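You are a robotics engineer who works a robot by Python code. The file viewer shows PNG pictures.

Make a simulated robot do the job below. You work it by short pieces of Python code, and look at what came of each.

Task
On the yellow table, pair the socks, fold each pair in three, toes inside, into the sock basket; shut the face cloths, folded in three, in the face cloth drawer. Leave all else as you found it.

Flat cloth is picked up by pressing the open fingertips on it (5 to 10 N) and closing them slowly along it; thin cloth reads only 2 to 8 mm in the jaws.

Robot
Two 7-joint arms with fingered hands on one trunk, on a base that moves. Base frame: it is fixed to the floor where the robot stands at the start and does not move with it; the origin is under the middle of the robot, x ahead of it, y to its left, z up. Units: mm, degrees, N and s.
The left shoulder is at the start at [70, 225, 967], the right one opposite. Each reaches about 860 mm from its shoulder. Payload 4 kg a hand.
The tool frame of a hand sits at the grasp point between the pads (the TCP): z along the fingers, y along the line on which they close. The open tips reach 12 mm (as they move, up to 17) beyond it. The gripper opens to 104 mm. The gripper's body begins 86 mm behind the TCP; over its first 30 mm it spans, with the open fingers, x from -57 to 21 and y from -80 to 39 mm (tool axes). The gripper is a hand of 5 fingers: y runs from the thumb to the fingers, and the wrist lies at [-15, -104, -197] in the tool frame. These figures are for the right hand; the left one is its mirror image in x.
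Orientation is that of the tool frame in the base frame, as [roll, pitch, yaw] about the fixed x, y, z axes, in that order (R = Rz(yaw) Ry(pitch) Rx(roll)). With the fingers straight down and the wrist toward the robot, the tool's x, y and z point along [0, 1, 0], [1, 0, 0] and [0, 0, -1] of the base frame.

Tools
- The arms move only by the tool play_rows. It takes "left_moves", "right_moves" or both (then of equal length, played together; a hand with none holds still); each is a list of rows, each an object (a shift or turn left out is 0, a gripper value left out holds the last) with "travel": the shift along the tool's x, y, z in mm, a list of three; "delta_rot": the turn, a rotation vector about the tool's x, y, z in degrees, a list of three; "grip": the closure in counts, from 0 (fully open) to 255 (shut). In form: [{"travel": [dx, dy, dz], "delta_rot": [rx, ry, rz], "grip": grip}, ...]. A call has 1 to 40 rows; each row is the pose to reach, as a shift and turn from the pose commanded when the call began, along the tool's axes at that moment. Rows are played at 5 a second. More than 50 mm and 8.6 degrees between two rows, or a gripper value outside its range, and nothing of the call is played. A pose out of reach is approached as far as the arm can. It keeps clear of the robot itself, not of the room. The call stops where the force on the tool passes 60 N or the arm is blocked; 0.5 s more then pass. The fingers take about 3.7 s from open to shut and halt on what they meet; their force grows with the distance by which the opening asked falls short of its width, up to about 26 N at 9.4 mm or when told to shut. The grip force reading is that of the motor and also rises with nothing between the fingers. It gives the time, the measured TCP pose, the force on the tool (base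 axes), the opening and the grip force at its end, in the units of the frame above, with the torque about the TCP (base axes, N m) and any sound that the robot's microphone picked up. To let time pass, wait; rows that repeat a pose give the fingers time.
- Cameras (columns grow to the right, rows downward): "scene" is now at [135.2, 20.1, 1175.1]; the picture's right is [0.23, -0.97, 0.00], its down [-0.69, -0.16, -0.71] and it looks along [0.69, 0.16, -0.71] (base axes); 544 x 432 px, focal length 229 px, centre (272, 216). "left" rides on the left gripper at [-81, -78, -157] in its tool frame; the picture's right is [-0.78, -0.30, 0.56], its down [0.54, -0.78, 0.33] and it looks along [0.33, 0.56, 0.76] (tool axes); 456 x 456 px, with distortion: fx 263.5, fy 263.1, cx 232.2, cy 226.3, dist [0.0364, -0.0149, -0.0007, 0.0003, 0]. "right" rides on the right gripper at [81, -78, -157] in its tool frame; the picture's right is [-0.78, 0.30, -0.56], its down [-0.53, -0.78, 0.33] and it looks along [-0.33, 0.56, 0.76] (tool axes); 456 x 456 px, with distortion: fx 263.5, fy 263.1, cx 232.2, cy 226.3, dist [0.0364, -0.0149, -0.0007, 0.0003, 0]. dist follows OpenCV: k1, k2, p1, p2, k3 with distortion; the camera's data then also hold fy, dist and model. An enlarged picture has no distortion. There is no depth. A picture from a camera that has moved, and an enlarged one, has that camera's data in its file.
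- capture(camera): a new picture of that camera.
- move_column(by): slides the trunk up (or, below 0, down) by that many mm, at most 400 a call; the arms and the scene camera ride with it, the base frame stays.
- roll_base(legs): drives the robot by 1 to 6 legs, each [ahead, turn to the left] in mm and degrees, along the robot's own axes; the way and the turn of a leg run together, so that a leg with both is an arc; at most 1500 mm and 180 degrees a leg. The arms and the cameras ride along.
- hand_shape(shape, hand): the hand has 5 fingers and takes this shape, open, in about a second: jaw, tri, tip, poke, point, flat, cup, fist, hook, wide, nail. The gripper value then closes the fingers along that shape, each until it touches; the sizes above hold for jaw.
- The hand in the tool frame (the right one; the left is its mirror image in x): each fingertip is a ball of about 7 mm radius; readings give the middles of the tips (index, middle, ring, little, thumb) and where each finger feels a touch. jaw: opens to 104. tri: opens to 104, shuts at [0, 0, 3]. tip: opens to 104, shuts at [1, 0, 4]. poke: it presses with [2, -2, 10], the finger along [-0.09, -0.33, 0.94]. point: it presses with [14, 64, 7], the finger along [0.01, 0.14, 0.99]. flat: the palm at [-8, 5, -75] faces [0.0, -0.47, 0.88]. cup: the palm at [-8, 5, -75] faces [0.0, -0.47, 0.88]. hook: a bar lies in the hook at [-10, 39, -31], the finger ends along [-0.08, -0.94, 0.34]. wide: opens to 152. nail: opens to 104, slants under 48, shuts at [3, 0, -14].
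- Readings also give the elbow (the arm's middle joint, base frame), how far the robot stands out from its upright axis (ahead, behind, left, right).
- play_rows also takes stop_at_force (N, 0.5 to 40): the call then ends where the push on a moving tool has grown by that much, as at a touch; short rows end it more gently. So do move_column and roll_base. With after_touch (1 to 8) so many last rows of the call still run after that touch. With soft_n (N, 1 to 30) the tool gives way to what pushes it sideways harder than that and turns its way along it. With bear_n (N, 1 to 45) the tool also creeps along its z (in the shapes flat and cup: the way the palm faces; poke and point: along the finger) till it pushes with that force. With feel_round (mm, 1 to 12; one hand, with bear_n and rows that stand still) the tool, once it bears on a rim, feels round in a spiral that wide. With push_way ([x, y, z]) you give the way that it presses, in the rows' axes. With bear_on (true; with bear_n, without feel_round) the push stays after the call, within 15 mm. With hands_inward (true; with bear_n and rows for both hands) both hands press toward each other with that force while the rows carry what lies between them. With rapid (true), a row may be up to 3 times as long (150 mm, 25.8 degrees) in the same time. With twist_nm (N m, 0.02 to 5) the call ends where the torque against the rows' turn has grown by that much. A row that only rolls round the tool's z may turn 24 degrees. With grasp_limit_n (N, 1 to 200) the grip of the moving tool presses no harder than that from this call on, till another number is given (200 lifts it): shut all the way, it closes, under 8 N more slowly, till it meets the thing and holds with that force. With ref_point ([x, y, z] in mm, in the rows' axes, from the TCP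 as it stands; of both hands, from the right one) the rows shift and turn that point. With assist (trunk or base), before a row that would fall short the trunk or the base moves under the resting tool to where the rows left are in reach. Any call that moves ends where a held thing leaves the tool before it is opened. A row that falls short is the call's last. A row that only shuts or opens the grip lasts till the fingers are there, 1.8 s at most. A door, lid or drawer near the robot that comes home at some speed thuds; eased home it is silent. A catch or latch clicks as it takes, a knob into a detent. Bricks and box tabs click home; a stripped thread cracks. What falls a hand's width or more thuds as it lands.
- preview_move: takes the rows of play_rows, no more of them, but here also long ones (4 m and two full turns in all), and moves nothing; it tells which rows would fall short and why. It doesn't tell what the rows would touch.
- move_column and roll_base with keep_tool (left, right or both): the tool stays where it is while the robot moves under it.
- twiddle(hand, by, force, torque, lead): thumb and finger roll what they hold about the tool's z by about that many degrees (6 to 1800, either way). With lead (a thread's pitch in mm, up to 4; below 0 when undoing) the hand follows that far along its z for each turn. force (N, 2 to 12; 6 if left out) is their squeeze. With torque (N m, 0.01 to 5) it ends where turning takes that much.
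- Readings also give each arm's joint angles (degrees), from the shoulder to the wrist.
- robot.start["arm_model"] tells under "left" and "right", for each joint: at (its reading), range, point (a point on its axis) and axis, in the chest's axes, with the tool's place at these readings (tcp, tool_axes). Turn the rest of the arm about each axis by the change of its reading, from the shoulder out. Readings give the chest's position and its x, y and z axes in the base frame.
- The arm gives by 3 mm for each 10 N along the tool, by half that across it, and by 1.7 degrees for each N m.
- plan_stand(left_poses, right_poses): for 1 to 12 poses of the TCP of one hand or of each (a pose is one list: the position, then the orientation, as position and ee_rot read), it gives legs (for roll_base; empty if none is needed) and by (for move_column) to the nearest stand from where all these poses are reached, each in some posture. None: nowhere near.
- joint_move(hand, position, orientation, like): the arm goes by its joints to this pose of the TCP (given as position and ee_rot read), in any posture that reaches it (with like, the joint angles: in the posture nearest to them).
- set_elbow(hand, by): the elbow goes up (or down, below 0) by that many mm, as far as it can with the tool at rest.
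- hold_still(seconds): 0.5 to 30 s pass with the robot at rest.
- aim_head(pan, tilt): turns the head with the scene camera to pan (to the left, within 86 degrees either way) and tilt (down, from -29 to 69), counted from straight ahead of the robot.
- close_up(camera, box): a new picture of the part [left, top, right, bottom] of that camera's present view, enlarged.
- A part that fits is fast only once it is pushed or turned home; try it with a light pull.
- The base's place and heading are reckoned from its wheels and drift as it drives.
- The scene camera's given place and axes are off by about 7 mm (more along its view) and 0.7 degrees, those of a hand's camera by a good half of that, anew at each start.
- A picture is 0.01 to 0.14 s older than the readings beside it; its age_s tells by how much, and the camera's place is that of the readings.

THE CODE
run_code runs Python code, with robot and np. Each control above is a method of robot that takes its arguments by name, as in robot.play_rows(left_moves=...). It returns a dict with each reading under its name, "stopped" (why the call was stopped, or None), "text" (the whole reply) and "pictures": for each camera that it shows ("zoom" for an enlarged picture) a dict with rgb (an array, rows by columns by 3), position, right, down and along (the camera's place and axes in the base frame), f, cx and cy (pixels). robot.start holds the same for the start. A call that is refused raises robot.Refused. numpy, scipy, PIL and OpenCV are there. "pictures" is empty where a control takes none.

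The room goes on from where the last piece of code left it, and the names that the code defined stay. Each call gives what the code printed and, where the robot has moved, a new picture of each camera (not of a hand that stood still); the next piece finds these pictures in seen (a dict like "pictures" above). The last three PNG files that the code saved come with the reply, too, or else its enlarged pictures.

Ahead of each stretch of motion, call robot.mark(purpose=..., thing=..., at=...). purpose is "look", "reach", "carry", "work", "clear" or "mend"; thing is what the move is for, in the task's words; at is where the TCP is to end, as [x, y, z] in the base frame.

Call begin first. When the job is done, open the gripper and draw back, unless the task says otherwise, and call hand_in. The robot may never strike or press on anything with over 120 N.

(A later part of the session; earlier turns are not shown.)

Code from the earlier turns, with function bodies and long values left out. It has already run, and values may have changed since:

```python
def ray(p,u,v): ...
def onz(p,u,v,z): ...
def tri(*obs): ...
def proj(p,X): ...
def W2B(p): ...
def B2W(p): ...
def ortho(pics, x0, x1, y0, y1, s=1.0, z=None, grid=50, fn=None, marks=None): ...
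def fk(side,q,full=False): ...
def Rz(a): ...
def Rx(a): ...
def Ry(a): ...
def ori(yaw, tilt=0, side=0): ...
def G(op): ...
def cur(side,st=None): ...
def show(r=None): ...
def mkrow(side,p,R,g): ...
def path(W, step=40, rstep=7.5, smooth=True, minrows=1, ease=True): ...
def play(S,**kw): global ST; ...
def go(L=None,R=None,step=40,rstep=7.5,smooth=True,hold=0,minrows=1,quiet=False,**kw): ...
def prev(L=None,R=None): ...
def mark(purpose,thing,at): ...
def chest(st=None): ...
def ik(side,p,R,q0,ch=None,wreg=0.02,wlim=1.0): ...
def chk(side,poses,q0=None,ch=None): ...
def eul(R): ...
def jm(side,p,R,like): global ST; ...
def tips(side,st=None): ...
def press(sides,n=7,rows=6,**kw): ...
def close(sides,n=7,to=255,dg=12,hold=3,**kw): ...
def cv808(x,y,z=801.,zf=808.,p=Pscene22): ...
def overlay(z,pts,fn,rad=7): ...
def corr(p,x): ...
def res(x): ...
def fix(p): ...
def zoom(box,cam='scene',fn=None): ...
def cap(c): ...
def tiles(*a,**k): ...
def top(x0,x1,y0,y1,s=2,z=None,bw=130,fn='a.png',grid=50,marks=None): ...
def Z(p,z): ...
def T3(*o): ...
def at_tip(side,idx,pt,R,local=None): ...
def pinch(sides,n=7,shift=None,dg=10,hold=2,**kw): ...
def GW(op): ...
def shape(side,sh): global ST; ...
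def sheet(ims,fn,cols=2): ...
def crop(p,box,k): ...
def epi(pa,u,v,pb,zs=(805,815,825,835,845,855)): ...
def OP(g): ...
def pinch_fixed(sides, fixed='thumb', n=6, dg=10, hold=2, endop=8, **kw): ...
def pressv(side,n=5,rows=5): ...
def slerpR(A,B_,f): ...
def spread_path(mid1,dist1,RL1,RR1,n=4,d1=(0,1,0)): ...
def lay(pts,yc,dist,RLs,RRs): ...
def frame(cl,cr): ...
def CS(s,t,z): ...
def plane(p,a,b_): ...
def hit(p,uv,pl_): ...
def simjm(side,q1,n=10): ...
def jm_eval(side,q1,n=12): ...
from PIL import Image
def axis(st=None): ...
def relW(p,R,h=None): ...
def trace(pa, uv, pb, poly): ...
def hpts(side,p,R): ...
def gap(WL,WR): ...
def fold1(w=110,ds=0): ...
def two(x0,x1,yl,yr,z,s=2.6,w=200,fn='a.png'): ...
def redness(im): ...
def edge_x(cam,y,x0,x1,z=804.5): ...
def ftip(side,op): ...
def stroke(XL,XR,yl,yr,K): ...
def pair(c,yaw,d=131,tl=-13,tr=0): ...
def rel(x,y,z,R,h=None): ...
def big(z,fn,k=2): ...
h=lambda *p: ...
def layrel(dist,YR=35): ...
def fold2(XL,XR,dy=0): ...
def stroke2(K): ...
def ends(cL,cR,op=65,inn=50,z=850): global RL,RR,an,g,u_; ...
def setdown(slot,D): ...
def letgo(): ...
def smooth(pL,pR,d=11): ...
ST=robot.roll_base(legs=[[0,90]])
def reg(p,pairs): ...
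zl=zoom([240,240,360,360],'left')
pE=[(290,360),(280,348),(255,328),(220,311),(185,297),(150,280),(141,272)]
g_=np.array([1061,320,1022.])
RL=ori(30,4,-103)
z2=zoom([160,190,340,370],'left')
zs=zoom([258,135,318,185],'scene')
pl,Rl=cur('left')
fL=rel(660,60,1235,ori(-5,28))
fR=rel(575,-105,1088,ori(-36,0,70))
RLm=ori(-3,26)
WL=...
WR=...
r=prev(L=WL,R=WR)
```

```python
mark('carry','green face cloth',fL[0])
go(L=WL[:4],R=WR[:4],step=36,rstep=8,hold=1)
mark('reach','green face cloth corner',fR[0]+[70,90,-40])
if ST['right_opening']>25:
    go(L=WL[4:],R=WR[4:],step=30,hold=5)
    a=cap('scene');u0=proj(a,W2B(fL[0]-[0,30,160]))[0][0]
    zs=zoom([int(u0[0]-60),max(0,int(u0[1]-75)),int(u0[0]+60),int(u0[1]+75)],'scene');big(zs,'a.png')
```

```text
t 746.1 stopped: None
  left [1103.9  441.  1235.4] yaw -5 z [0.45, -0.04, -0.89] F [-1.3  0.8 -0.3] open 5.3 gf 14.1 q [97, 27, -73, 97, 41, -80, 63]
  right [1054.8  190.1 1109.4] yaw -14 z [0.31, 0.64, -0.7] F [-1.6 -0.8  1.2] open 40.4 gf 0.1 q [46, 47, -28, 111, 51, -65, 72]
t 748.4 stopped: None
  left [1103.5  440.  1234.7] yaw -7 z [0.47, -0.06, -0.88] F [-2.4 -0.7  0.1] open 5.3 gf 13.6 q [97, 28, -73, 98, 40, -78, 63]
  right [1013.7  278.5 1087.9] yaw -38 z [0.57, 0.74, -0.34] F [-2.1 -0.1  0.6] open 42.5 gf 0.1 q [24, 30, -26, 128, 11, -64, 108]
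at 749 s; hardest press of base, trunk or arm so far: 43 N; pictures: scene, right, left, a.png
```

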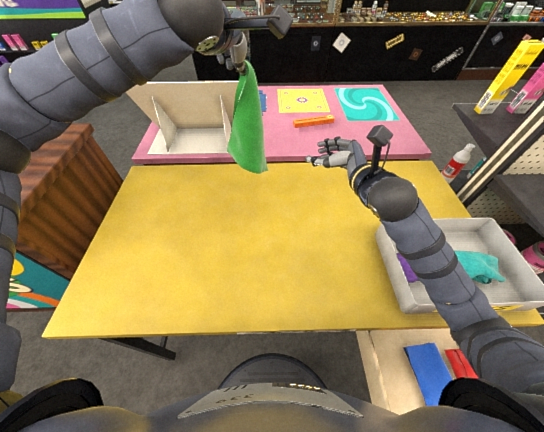

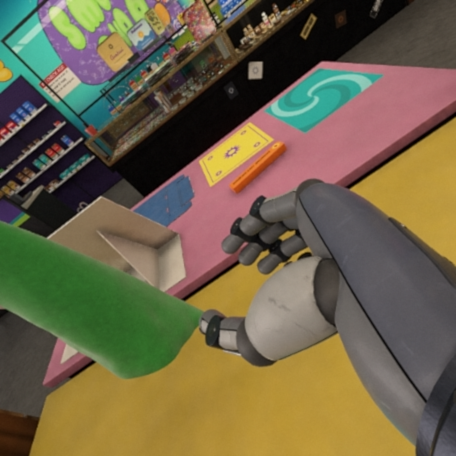

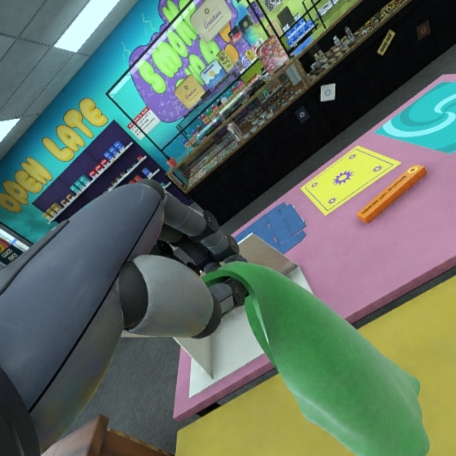

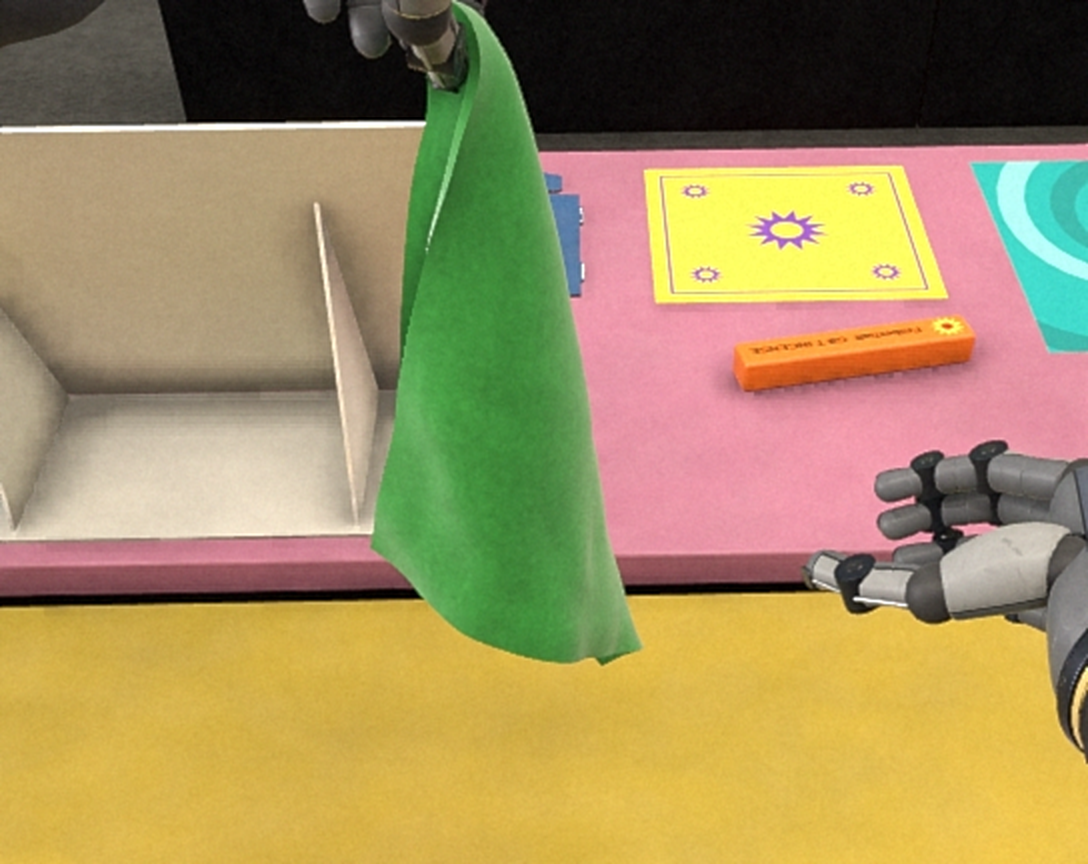

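```python
pl,Rl=cur('left')
zl=zoom([190,230,456,456],'left',fn='a.png')
for o in [(-50,0,50),(-45,-5,58),(-60,-5,60)]:
    RL=ori(*o);pL=np.array([1110,440,1225.]);print(o)
    chk('left',[(pl+(pL-pl)*f,slerpR(Rl,RL,f)) for f in (.33,.66,1)])
    prev(L=[(pL,RL)])
```

```text
(-50, 0, 50)
left [1106.  440. 1231.] q [101  26 -78  95  45 -77  44] err 0.0 margin 38 elbow [ 822.  742. 1278.]
left [1108.  440. 1228.] q [104  24 -83  92  49 -76  26] err 0.0 margin 39 elbow [ 823.  729. 1296.]
left [1110.  440. 1225.] q [107  21 -88  90  51 -76   8] err 0.0 margin 39 elbow [ 823.  715. 1312.]
every row is in reach
left fingertips at the last pose, as now bent (base frame): [[907.0, 781.0, 1218.0], [909.0, 791.0, 1232.0], [912.0, 801.0, 1246.0], [913.0, 800.0, 1266.0], [894.0, 791.0, 1223.0]]
(-45, -5, 58)
left [1106.  440. 1231.] q [102  24 -79  94  44 -80  44] err 0.0 margin 35 elbow [ 825.  732. 1285.]
left [1108.  440. 1228.] q [106  20 -86  90  47 -81  26] err 0.0 margin 34 elbow [ 826.  708. 1308.]
left [1110.  440. 1225.] q [110  16 -93  88  48 -82   8] err 0.0 margin 33 elbow [ 826.  685. 1326.]
every row is in reach
left fingertips at the last pose, as now bent (base frame): [[907.0, 783.0, 1217.0], [909.0, 790.0, 1233.0], [911.0, 798.0, 1248.0], [913.0, 794.0, 1267.0], [894.0, 791.0, 1224.0]]
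(-60, -5, 60)
left [1106.  440. 1231.] q [101  27 -79  96  43 -75  41] err 0.0 margin 40 elbow [ 821.  746. 1279.]
left [1108.  440. 1228.] q [105  25 -85  96  46 -72  20] err 0.0 margin 43 elbow [ 819.  738. 1298.]
left [1110.  440. 1225.] q [109  24 -91  96  48 -70  -1] err 0.0 margin 45 elbow [ 817.  731. 1315.]
every row is in reach
left fingertips at the last pose, as now bent (base frame): [[906.0, 781.0, 1217.0], [909.0, 787.0, 1233.0], [913.0, 794.0, 1248.0], [913.0, 789.0, 1268.0], [895.0, 792.0, 1224.0]]
at 752 s; hardest press of base, trunk or arm so far: 43 N; pictures: scene, a.png
```

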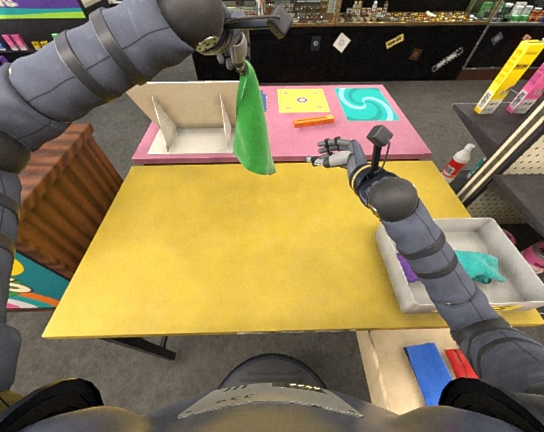

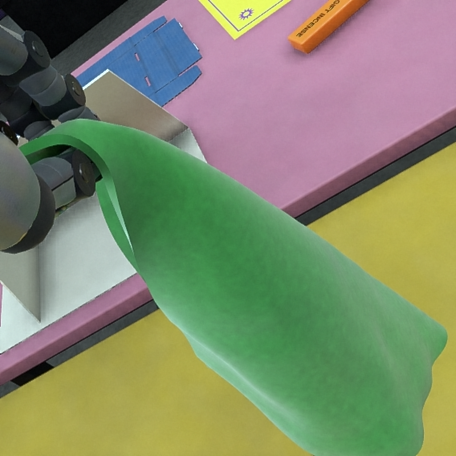

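```python
RL=ori(-45,-5,58);pL=np.array([1110,440,1225.])
mark('carry','green face cloth',pL)
go(L=[(pL,RL)],step=20,rstep=8,hold=6)
a=cap('scene');u0=proj(a,W2B(pL-[0,10,160]))[0][0]
zs=zoom([int(u0[0]-60),max(0,int(u0[1]-75)),int(u0[0]+60),int(u0[1]+75)],'scene');big(zs,'a.png')
zr=cap('right');Image.fromarray(zr['rgb']).save('b.png')
```

```text
t 755.9 stopped: None
  left [1110.1  440.1 1225.4] yaw -53 z [0.57, 0.63, -0.53] F [0.3 2.4 0.7] open 5.2 gf 13.7 q [109, 16, -91, 88, 47, -83, 7]
  right [1013.7  278.5 1087.9] yaw -38 z [0.57, 0.74, -0.34] F [-1.9 -0.1  0.6] open 42.5 gf 0.1 q [24, 30, -26, 128, 11, -64, 108]
at 757 s; hardest press of base, trunk or arm so far: 43 N; pictures: scene, left, a.png, b.png
```

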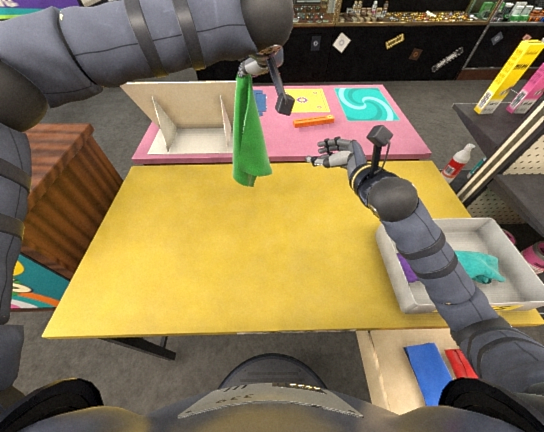

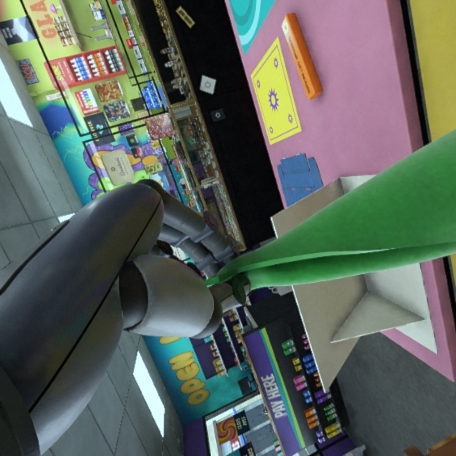

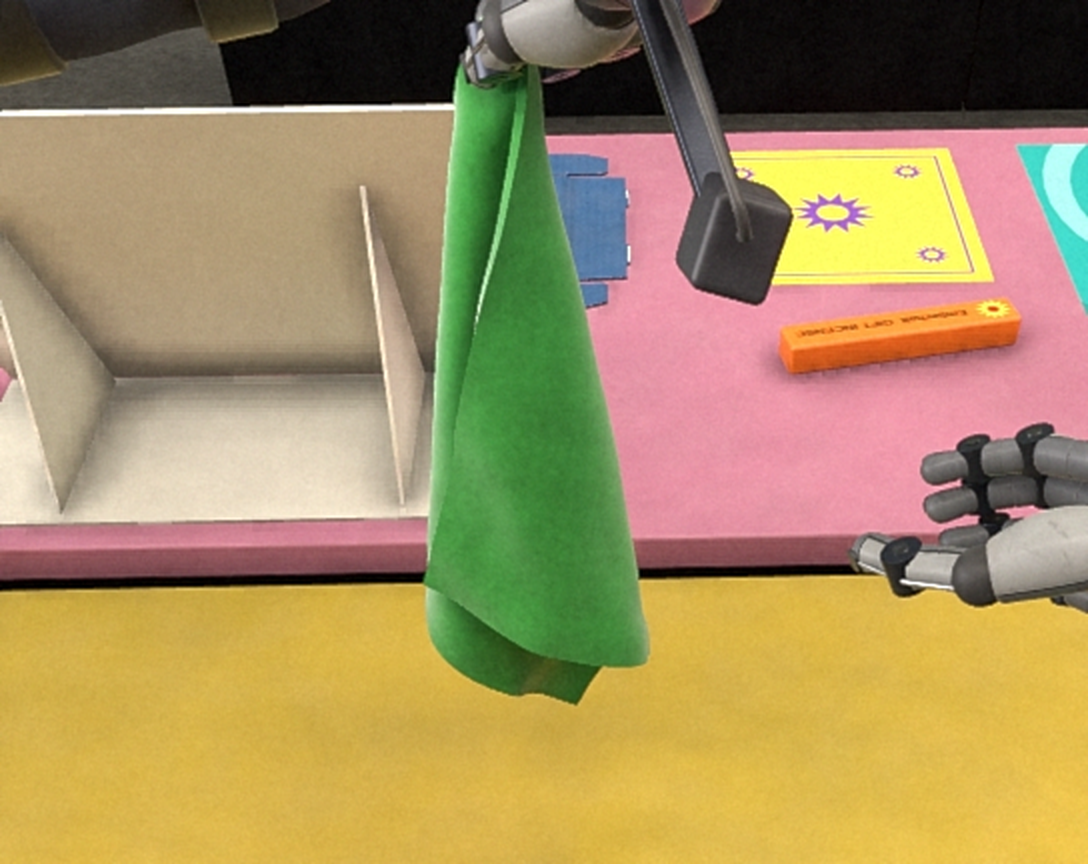

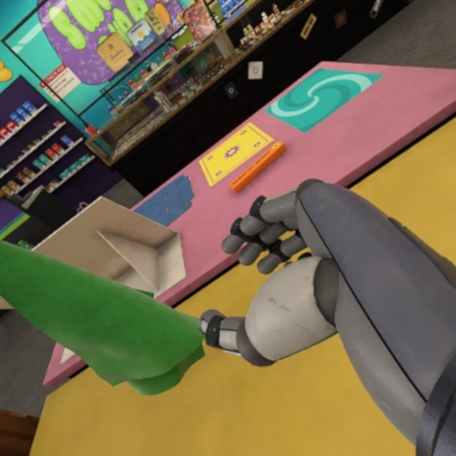

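```python
zs=zoom([222,135,282,190],'scene');zr=zoom([60,270,220,410],'right');big(zs,'a.png');big(zr,'b.png')
zl=zoom([236,130,456,330],'left');big(zl,'c.png')
```

```text
at 761 s; hardest press of base, trunk or arm so far: 43 N; pictures: a.png, b.png, c.png
```

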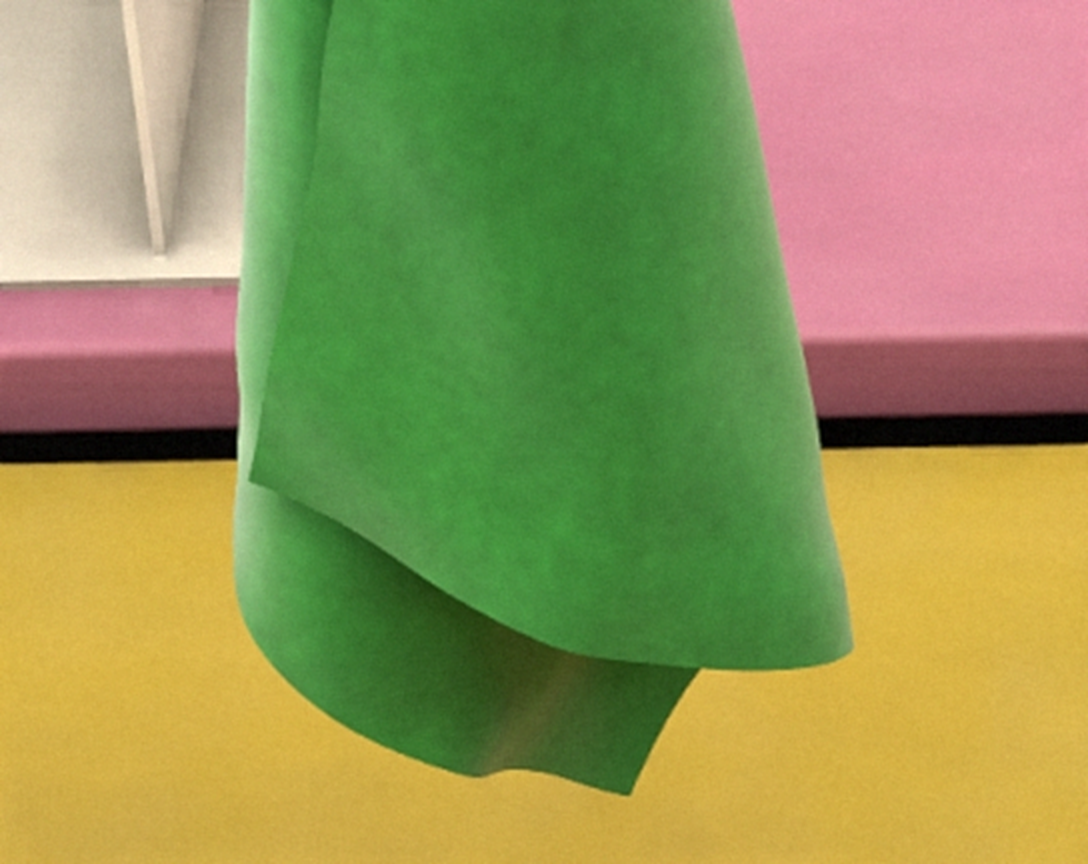

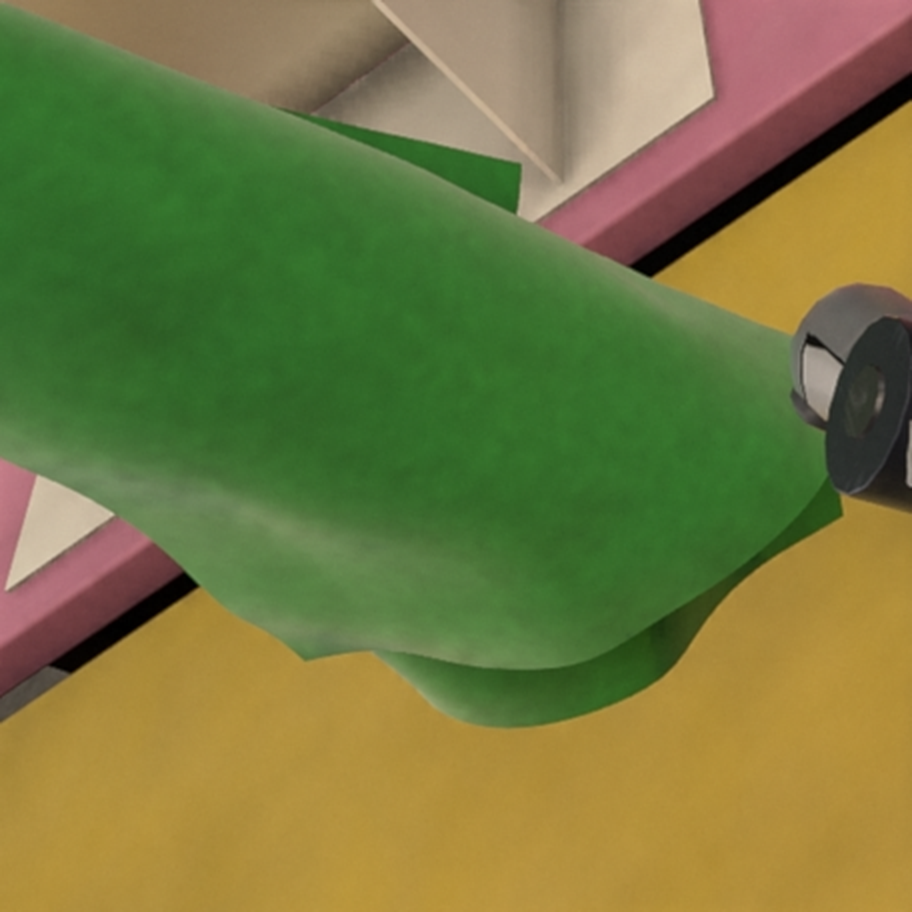

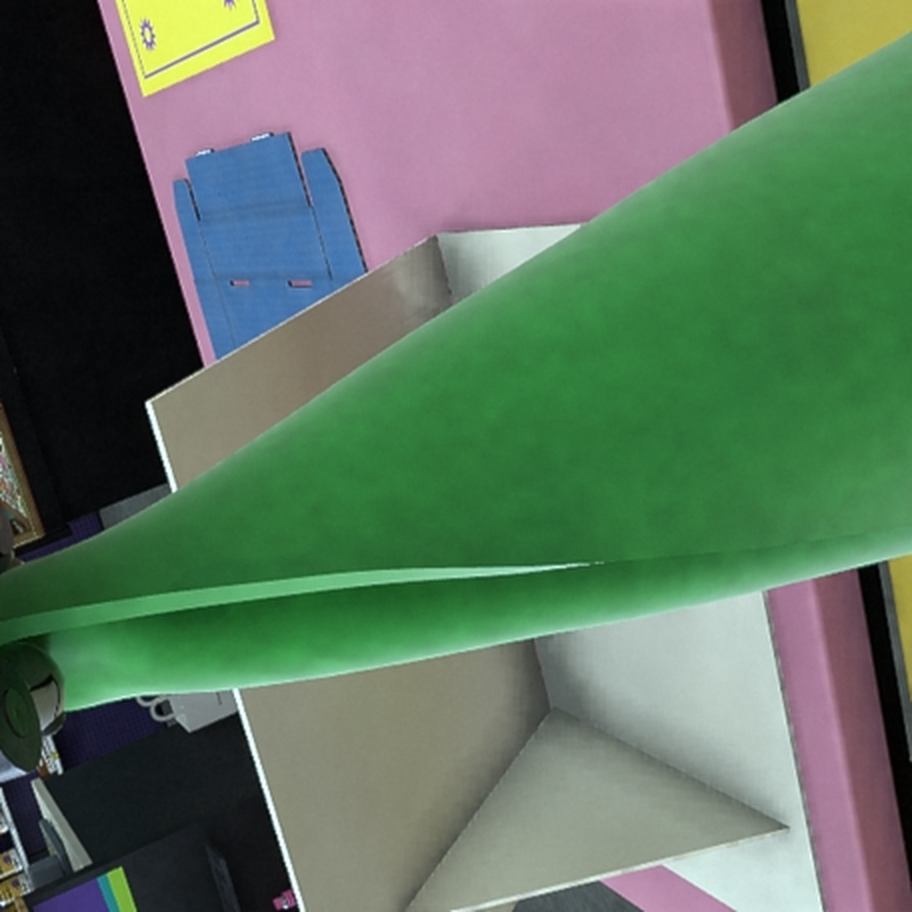

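```python
P_=T3((zs,125,241),(zr,152.5,330));print('Q');T3((zs,315,397.5),(zr,421.5,257.5))
pB=h((250,482),(340,522),(440,585),(540,642),(620,662),(720,668),(820,665),(852,648))
for uv in h((370,652),(450,664),(530,670),(620,645),(700,595),(780,530)): print('low',trace(zr,uv,zs,pB)[:2])
pU=h((250,482),(262,420),(285,300),(310,180),(330,0))
for uv in h((260,632),(215,600),(165,550)): print('up',trace(zr,uv,zs,pU)[:2])
for uv in h((480,722),(560,720),(640,695),(690,640)): print('inner',trace(zr,uv,zs,h((235,560),(250,640),(320,710),(400,755),(480,776),(530,768),(630,795)))[:2])
pl,Rl=cur('left');print(P_-pl)
for z in (1020,1000,980): X=B2W(onz(zr,260,82,z));print('P2',X,np.linalg.norm(X-pl))
```

```text
[1072.7  489.  1002.8] [0.2, 0.2]
Q
[1117.   428.3  880.7] [1.4, 1.4]
low (0.0, array([1069.9,  476.7,  997.3]))
low (0.0, array([1060.5,  459.8,  991.8]))
low (0.0, array([1053.5,  444.6,  985.5]))
low (0.2, array([1053.2,  428.9,  976.9]))
low (0.0, array([1057.9,  413.5,  969.7]))
low (0.0, array([1067.5,  398.4,  960.1]))
up (0.4, array([1071.6,  484.6, 1018.3]))
up (0.2, array([1071.3,  480.2, 1033.2]))
up (0.4, array([1073.4,  475.5, 1048.9]))
inner (0.2, array([1072.3,  487.7,  954.7]))
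inner (0.2, array([1069.6,  475. ,  942.9]))
inner (0.2, array([1070.7,  460.1,  932.8]))
inner (0.0, array([1088.6,  458.7,  914.1]))
[ -37.4   48.9 -222.6]
P2 [1147.1  414.4 1020. ] 210.28628594037266
P2 [1174.1  433.  1000. ] 234.42933696427224
P2 [1201.1  451.5  980. ] 261.99090982499604
at 761 s; hardest press of base, trunk or arm so far: 43 N; pictures: none, as the robot has not moved
```

```python
qL=np.array(ST['left_joint angles'],float);qR=np.array(ST['right_joint angles'],float);c,Rc=chest();off=P_-pl
def track(side,p0,R0_,p1,R1_,q,n=5,ch=None,Rmid=None):
    mm=99;ee=0
    for f in np.linspace(0,1,n+1)[1:]:
        q,e,m,el=ik(side,p0+(p1-p0)*f,slerpR(R0_,R1_,f),q,ch,wreg=.05);mm=min(mm,m);ee=max(ee,e)
    return q,ee,mm
pr,Rr=cur('right');res=[]
for D_,phi in [(-115,15),(-130,10),(-145,0),(105,-72),(120,-65)]:
    for p_ in ([(980,430,1200),(1020,480,1200),(950,500,1200),(1050,400,1200)] if D_<0 else [(950,650,1190),(1000,720,1190),(930,750,1190)]):
        p_=np.array(p_,float);RLn=Rz(D_)@Rl
        q,e,m=track('left',pl,Rl,p_,RLn,qL,n=4)
        RRn=ori(phi,0,72);gp=p_+Rz(D_)@off+RRn[:,2]*18+[0,0,25]
        q2,e2_,m2=track('right',pr,Rr,gp,RRn,qR,n=3)
        print(D_,p_,'L',np.round(q).astype(int),'e%.0f m%.0f'%(e,m),'| R',np.round(q2).astype(int),'e%.0f m%.0f'%(e2_,m2))
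```

```text
-115 [ 980.  430. 1200.] L [  80   35  -54   83  131  -85 -127] e0 m30 | R [ 40  16 -39  81  86 -44  29] e0 m27
-115 [1020.  480. 1200.] L [  82   34  -53   70  131  -94 -135] e0 m21 | R [ 46   5 -37  66  84 -44  23] e0 m28
-115 [ 950.  500. 1200.] L [  79   47  -53   90  137  -87 -129] e0 m27 | R [ 41  12 -48  85  75 -36  41] e0 m25
-115 [1050.  400. 1200.] L [  85   21  -54   59  126  -92 -135] e0 m23 | R [ 47   8 -29  60  91 -53  13] e0 m31
-130 [ 980.  430. 1200.] L [  82   26  -53   69  133 -101 -138] e0 m14 | R [ 39  19 -40  86  81 -39  36] e0 m26
-130 [1020.  480. 1200.] L [  86   25  -54   53  132 -111 -147] e0 m4 | R [ 44   9 -40  72  80 -39  31] e0 m29
-130 [ 950.  500. 1200.] L [  80   38  -52   78  139 -103 -138] e0 m12 | R [ 42  17 -52  89  68 -30  54] e0 m24
-130 [1050.  400. 1200.] L [  90   10  -54   36  126 -111 -152] e0 m4 | R [ 45  12 -31  66  89 -48  19] e0 m31
-145 [ 980.  430. 1200.] L [  90   19  -64   52  141 -115 -154] e0 m0 | R [ 41  28 -52  94  61 -25  66] e0 m24
-145 [1020.  480. 1200.] L [ 104   22 -100   41  163 -115 -172] e14 m0 | R [ 46  17 -52  82  62 -26  61] e0 m27
-145 [ 950.  500. 1200.] L [  89   33  -66   65  146 -115 -152] e0 m0 | R [ 39  20 -54  97  39 -29  83] e0 m23
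-145 [1050.  400. 1200.] L [ 102    7  -99   25  163 -115 -172] e23 m0 | R [ 42  19 -37  77  79 -36  37] e0 m29
105 [ 950.  650. 1190.] L [ 132    7 -147   74  112 -115   67] e12 m0 | R [  46  -23  -90   76  -31 -113  168] e15 m0
105 [1000.  720. 1190.] L [ 124   11 -147   59  100 -115   54] e9 m0 | R [ 53 -23 -90  70 -23 -98 172] e61 m0
105 [ 930.  750. 1190.] L [ 134   22 -147   83  100 -115   65] e8 m0 | R [ 42 -23 -90  77 -35 -99 167] e82 m0
120 [ 950.  650. 1190.] L [ 132   10 -147   73  119 -115   77] e43 m0 | R [ 31 -23 -75  78 -52 -98 154] e0 m0
120 [1000.  720. 1190.] L [ 124   14 -147   57  105 -115   62] e44 m0 | R [ 54 -23 -90  68 -21 -94 171] e40 m0
120 [ 930.  750. 1190.] L [ 133   24 -147   79  106 -115   72] e40 m0 | R [ 45 -23 -90  76 -32 -97 166] e60 m0
at 761 s; hardest press of base, trunk or arm so far: 43 N; pictures: none, as the robot has not moved
```

```python
pl,Rl=cur('left');pr,Rr=cur('right');D_=-125;pL=np.array([975,445,1215.]);RR=ori(26,0,72)
Pn=pL+Rz(D_)@off;g_=Pn+RR[:,2]*18+[0,0,27];pre=g_-RR[:,2]*110;print(Pn,g_,pre)
WL=[(pl+(pL-pl)*f,Rz(D_*f)@Rl) for f in (.33,.66,1)]
WR=[(pr+(pre-pr)*k+[0,-20*(f<1),0],slerpR(Rr,RR,f),G(32)) for f,k in ((.33,.3),(.66,.6),(1,1))]
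gap(WL,WR);chk('right',[w[:2] for w in WR]+[(g_,RR)]);r=prev(L=WL,R=WR)
if 'every row' in r['text']:
    mark('reach','green face cloth corner',g_)
    go(L=WL,R=WR,step=25,rstep=6.5,hold=5)
    zr=zoom([90,200,290,400],'right');big(zr,'a.png')
    a=cap('scene');u0=proj(a,W2B(Pn+[-30,0,20]))[0][0]
    zs=zoom([int(u0[0]-50),int(u0[1]-45),int(u0[0]+50),int(u0[1]+60)],'scene');big(zs,'b.png')
    print(proj(zr,W2B(Pn))[0][0]*2,proj(zs,W2B(Pn))[0][0]*2)
```

```text
[1036.5  447.6  992.4] [1029.   463.  1013.9] [1074.8  369.  1047.9]
gap,dist [(113, 231), (141, 228), (172, 225), (180, 222), (184, 219), (187, 217), (184, 214), (182, 212), (180, 210), (177, 207), (175, 205), (174, 204), (174, 204), (173, 203), (174, 204), (175, 205), (177, 207), (179, 209)]
right [1032.  286. 1076.] q [ 30  40 -28 114  47 -42  84] err 0.0 margin 30 elbow [ 648.  -35. 1002.]
right [1050.  313. 1064.] q [ 37  29 -23  93  83 -52  40] err 0.0 margin 51 elbow [692.  15. 993.]
right [1075.  369. 1048.] q [ 51  14 -24  61  97 -71  11] err 0.0 margin 37 elbow [ 767.   95. 1027.]
right [1029.  463. 1014.] q [ 43   9 -30  72  89 -61  18] err 0.0 margin 32 elbow [741. 127. 988.]
every row is in reach
left fingertips at the last pose, as now bent (base frame): [[760.0, 741.0, 1207.0], [765.0, 735.0, 1222.0], [771.0, 729.0, 1238.0], [766.0, 730.0, 1257.0], [774.0, 748.0, 1212.0]]
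right fingertips at the last pose, as now bent (base frame): [[904.0, 732.0, 1053.0], [908.0, 728.0, 1037.0], [914.0, 722.0, 1022.0], [927.0, 712.0, 1011.0], [866.0, 689.0, 1047.0]]
t 765.8 stopped: None
  left [ 974.5  445.  1214.9] yaw -178 z [0.19, -0.83, -0.52] F [-1.3 -1.  -1.1] open 5.2 gf 14.4 q [88, 34, -64, 75, 142, -92, -138]
  right [1074.8  369.  1048.1] yaw 26 z [-0.42, 0.86, -0.31] F [-0.7 -1.7  0. ] open 33.4 gf 0.0 q [55, 21, -40, 62, 111, -63, 9]
[481.5 484. ] [559.2 359. ]
at 767 s; hardest press of base, trunk or arm so far: 43 N; pictures: scene, right, left, a.png, b.png
```

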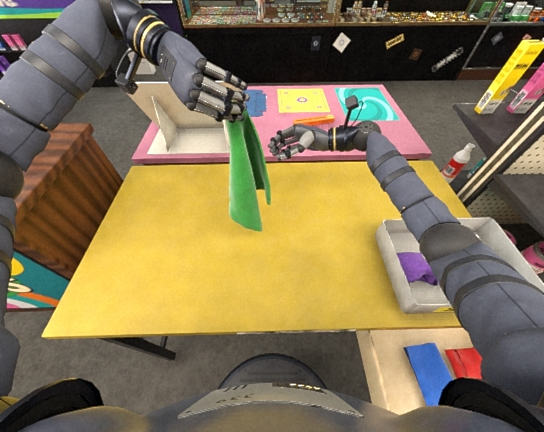

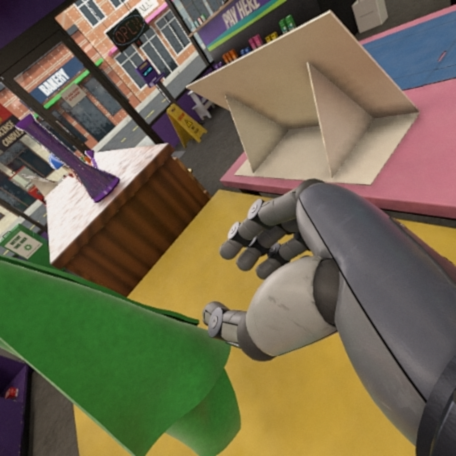

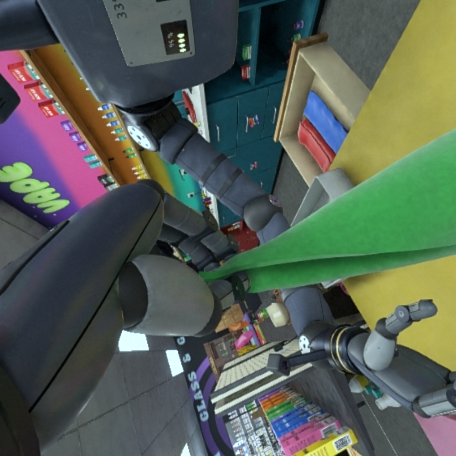

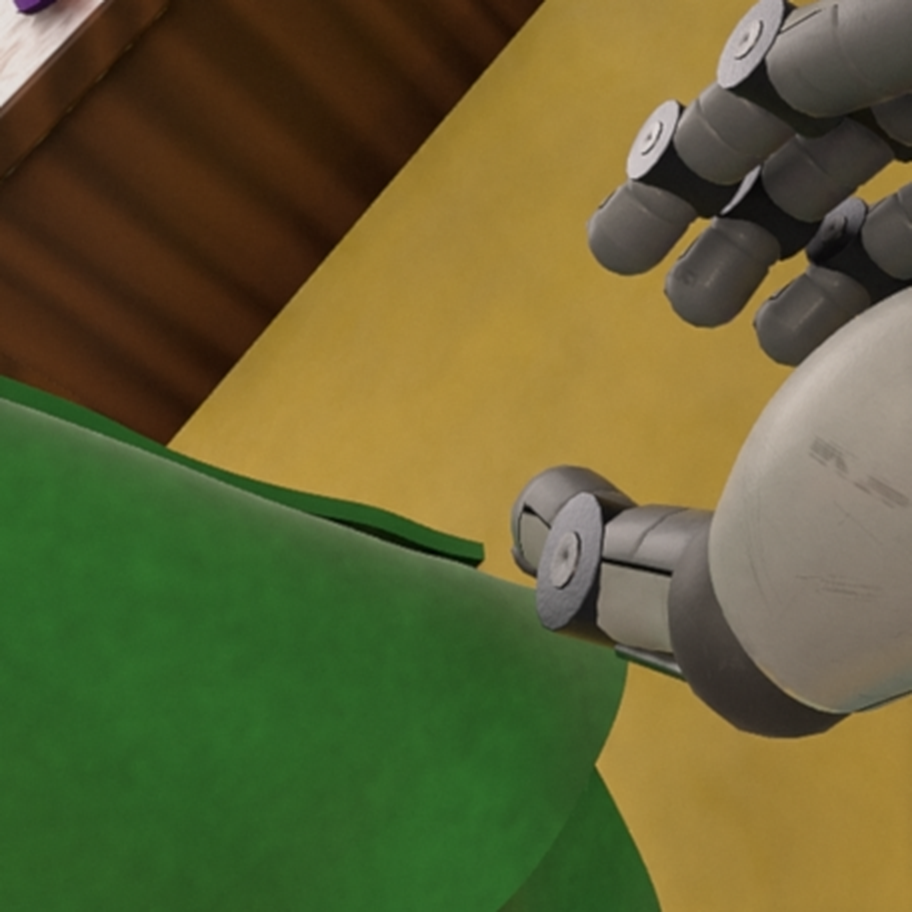

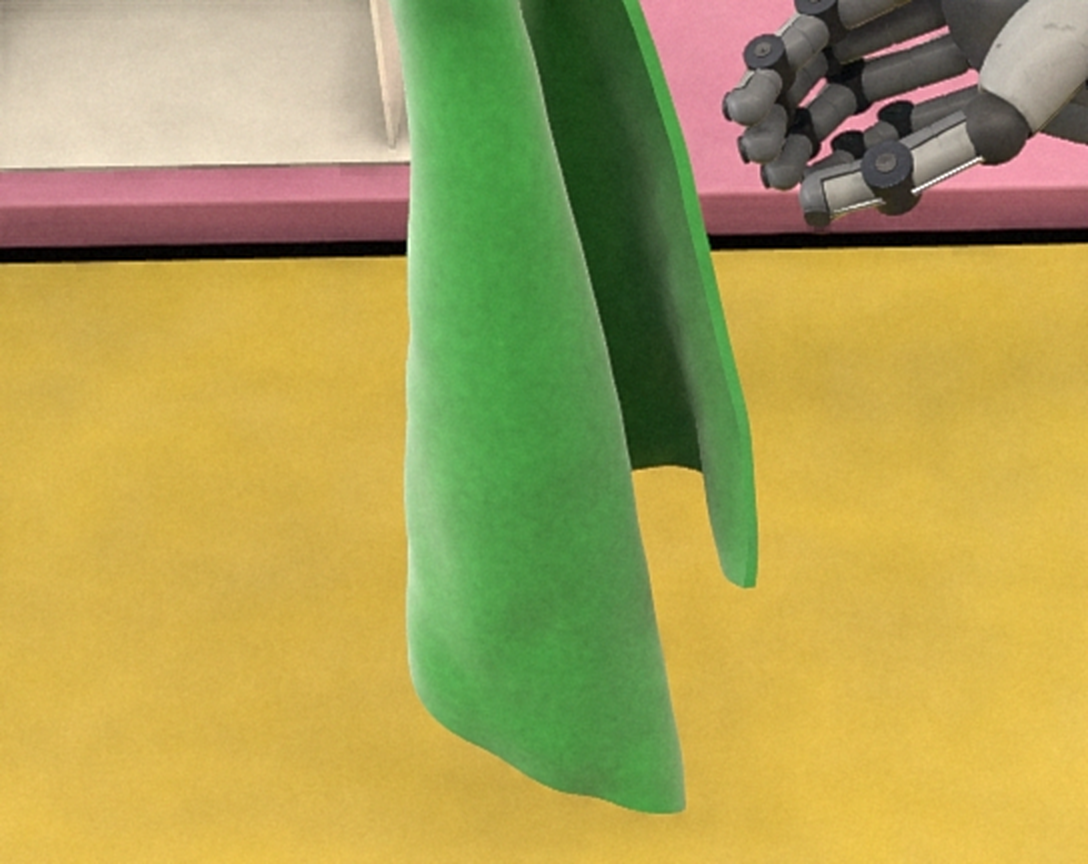

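```python
ims=[zoom([150,280,240,370],'right')['rgb'][::2,::2] for i in range(4)];sheet(ims,'b.png',cols=4)
zr=zoom([150,280,240,370],'right');big(zr,'a.png')
pl,_=cur('left')
```

```text
at 769 s; hardest press of base, trunk or arm so far: 43 N; pictures: b.png, a.png
```

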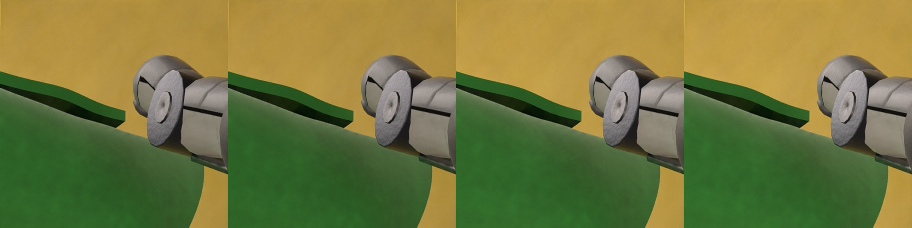

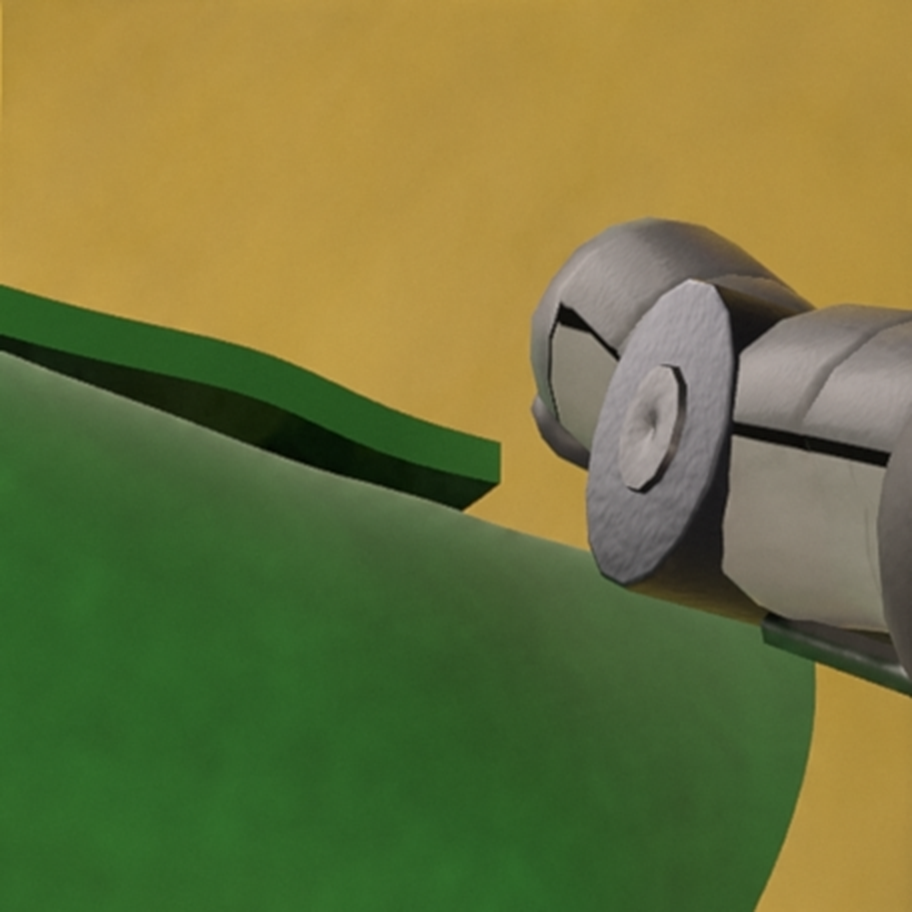

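```python
zrA=zr
for z in (987,992,997): X=B2W(onz(zr,250,231,z));print(X,np.linalg.norm(X-pl),X-pl)
for uv,z in (((190,210),1004),((130,188),1015),((60,169),1027)): print('edge',B2W(onz(zr,*uv,z)))
print('flute silhouette',B2W(onz(zr,130,223,1015)),B2W(onz(zr,130,223,1025)))
Pn=B2W(onz(zr,250,231,992));E=B2W(onz(zr,130,188,1015))
RR=ori(26,0,74);g=G(24);th=np.array([0,-19.8,3.])
tgt=E+RR[:,2]*20-RR[:,1]*9.5          # thumb centre at the grip
pre=at_tip('right',4,tgt-RR[:,2]*52,RR,th);print(tgt,pre)
r=prev(R=[(pre,RR)])
go(R=[(pre,RR,g)],step=22,hold=1)
zr=zoom([160,250,270,360],'right');big(zr,'a.png');print(tips('right')[4],proj(zr,W2B(Pn))[0][0]*2,proj(zr,W2B(E))[0][0]*2)
```

```text
[1024.6  431.1  987. ] 233.7454690069564 [  50.1  -13.9 -227.9]
[1025.5  425.5  992. ] 229.48218140536687 [  51.   -19.4 -222.9]
[1026.4  419.9  997. ] 225.39144282703543 [  51.9  -25.  -217.9]
edge [1022.4  429.  1004. ]
edge [1019.3  433.3 1015. ]
edge [1014.9  437.5 1027. ]
flute silhouette [1015.4  426.9 1015. ] [1018.2  414.  1025. ]
[1002.3  446.4 1009.5] [1043.3  407.6 1024.6]
every row is in reach
right fingertips at the last pose, as now bent (base frame): [[858.0, 754.0, 1029.0], [861.0, 750.0, 1013.0], [868.0, 744.0, 998.0], [881.0, 736.0, 988.0], [828.0, 719.0, 1024.0]]
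t 770.3 stopped: None
  left [ 974.7  444.9 1214.8] yaw -178 z [0.19, -0.83, -0.52] F [-1.4 -1.1 -1.2] open 5.2 gf 13.9 q [88, 34, -64, 75, 142, -92, -138]
  right [1043.4  407.3 1024.7] yaw 25 z [-0.42, 0.87, -0.27] F [ 0.5 -1.1  0.5] open 24.9 gf 0.0 q [49, 20, -40, 70, 109, -57, 13]
[1025.2  401.2 1024.3] [570.  457.4] [345.5 371.5]
at 771 s; hardest press of base, trunk or arm so far: 43 N; pictures: scene, right, a.png
```

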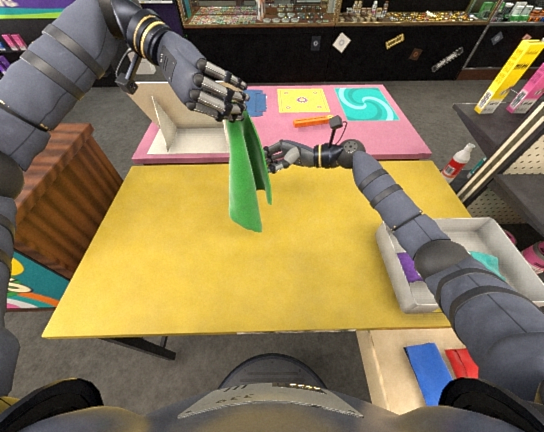

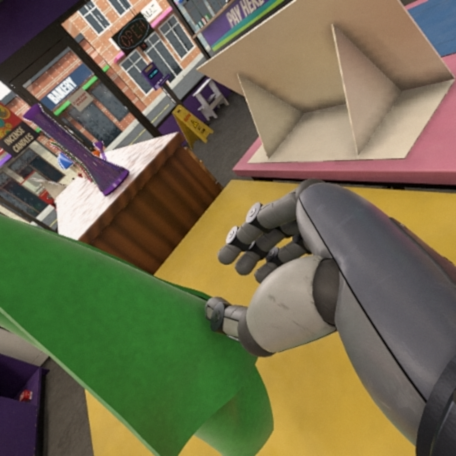

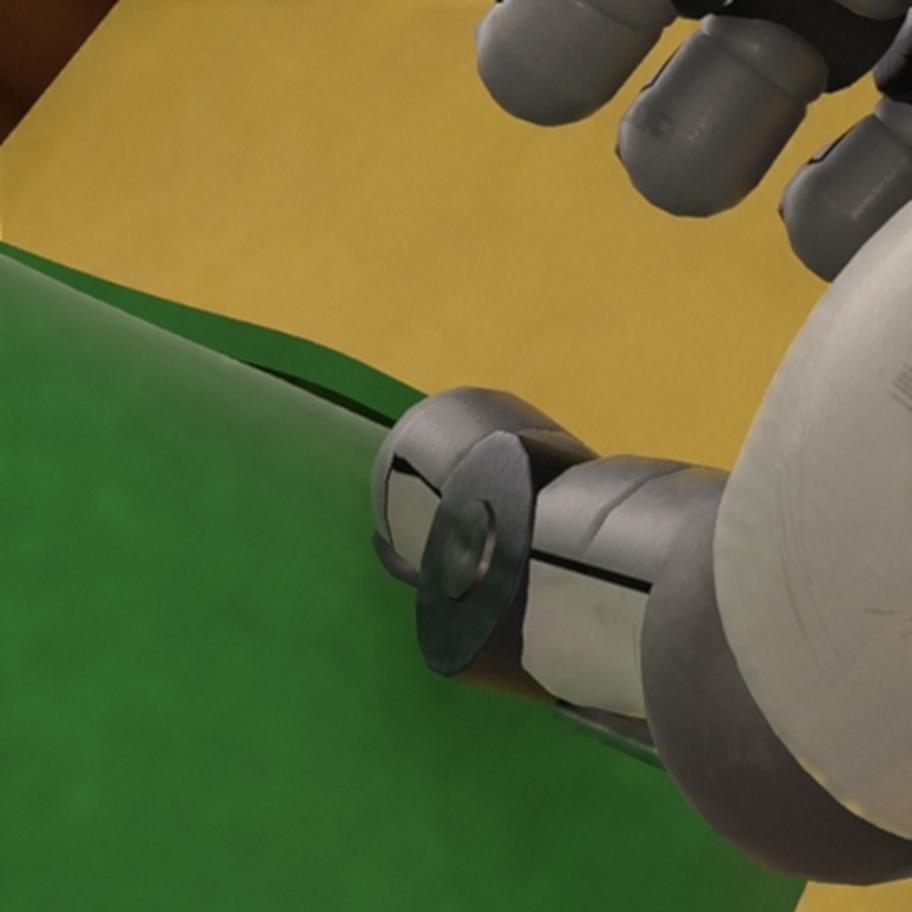

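```python
pl,Rl=cur('left');pr,Rr=cur('right')
for o in [(-120,26,0),(-112,22,-8),(-118,15,0)]:
    RL=ori(*o);pL=np.array([960,450,1222.]);q,e,m=track('left',pl,Rl,pL,RL,np.array(ST['left_joint angles'],float),n=4);print(o,np.round(q),round(e,1),round(m))
RL=ori(-118,25,-3);WL=[(pL,RL)];WR=[(pr-Rr[:,2]*45+[8,0,0],Rr,G(32))]
gap(WL,WR);r=prev(L=WL,R=WR)
if 'every row' in r['text']:
    mark('reach','green face cloth corner',(1020,460,1020))
    go(L=WL,R=WR,step=20,rstep=6,hold=6)
    zr=zoom([110,220,270,380],'right');big(zr,'a.png')
    zl=zoom([236,260,456,456],'left');big(zl,'b.png')
```

```text
(-120, 26, 0) [ 96.  30. -74.  65. 149. -92. -70.] 0.0 15
(-112, 22, -8) [ 99.  29. -77.  65. 148. -92. -61.] 0.0 16
(-118, 15, 0) [102.  29. -79.  68. 143. -91. -66.] 0.0 21
gap,dist [(169, 206), (174, 208), (178, 210), (182, 212), (184, 214), (186, 216), (188, 218), (191, 221), (193, 223), (196, 226), (199, 229), (200, 230)]
every row is in reach
left fingertips at the last pose, as now bent (base frame): [[745.0, 734.0, 1223.0], [763.0, 736.0, 1223.0], [780.0, 736.0, 1222.0], [796.0, 737.0, 1234.0], [751.0, 748.0, 1220.0]]
right fingertips at the last pose, as now bent (base frame): [[894.0, 723.0, 1042.0], [897.0, 720.0, 1026.0], [904.0, 715.0, 1010.0], [916.0, 705.0, 1000.0], [868.0, 694.0, 1037.0]]
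t 775.0 stopped: None
  left [ 960.3  449.8 1221.7] yaw -119 z [-0.24, -0.35, -0.91] F [0.6 0.5 0. ] open 5.2 gf 13.8 q [95, 28, -72, 64, 147, -94, -66]
  right [1070.7  368.3 1037.3] yaw 25 z [-0.42, 0.86, -0.27] F [ 0.4 -0.6 -1.4] open 32.8 gf 0.0 q [53, 20, -38, 61, 112, -63, 8]
at 776 s; hardest press of base, trunk or arm so far: 43 N; pictures: scene, right, left, a.png, b.png
```

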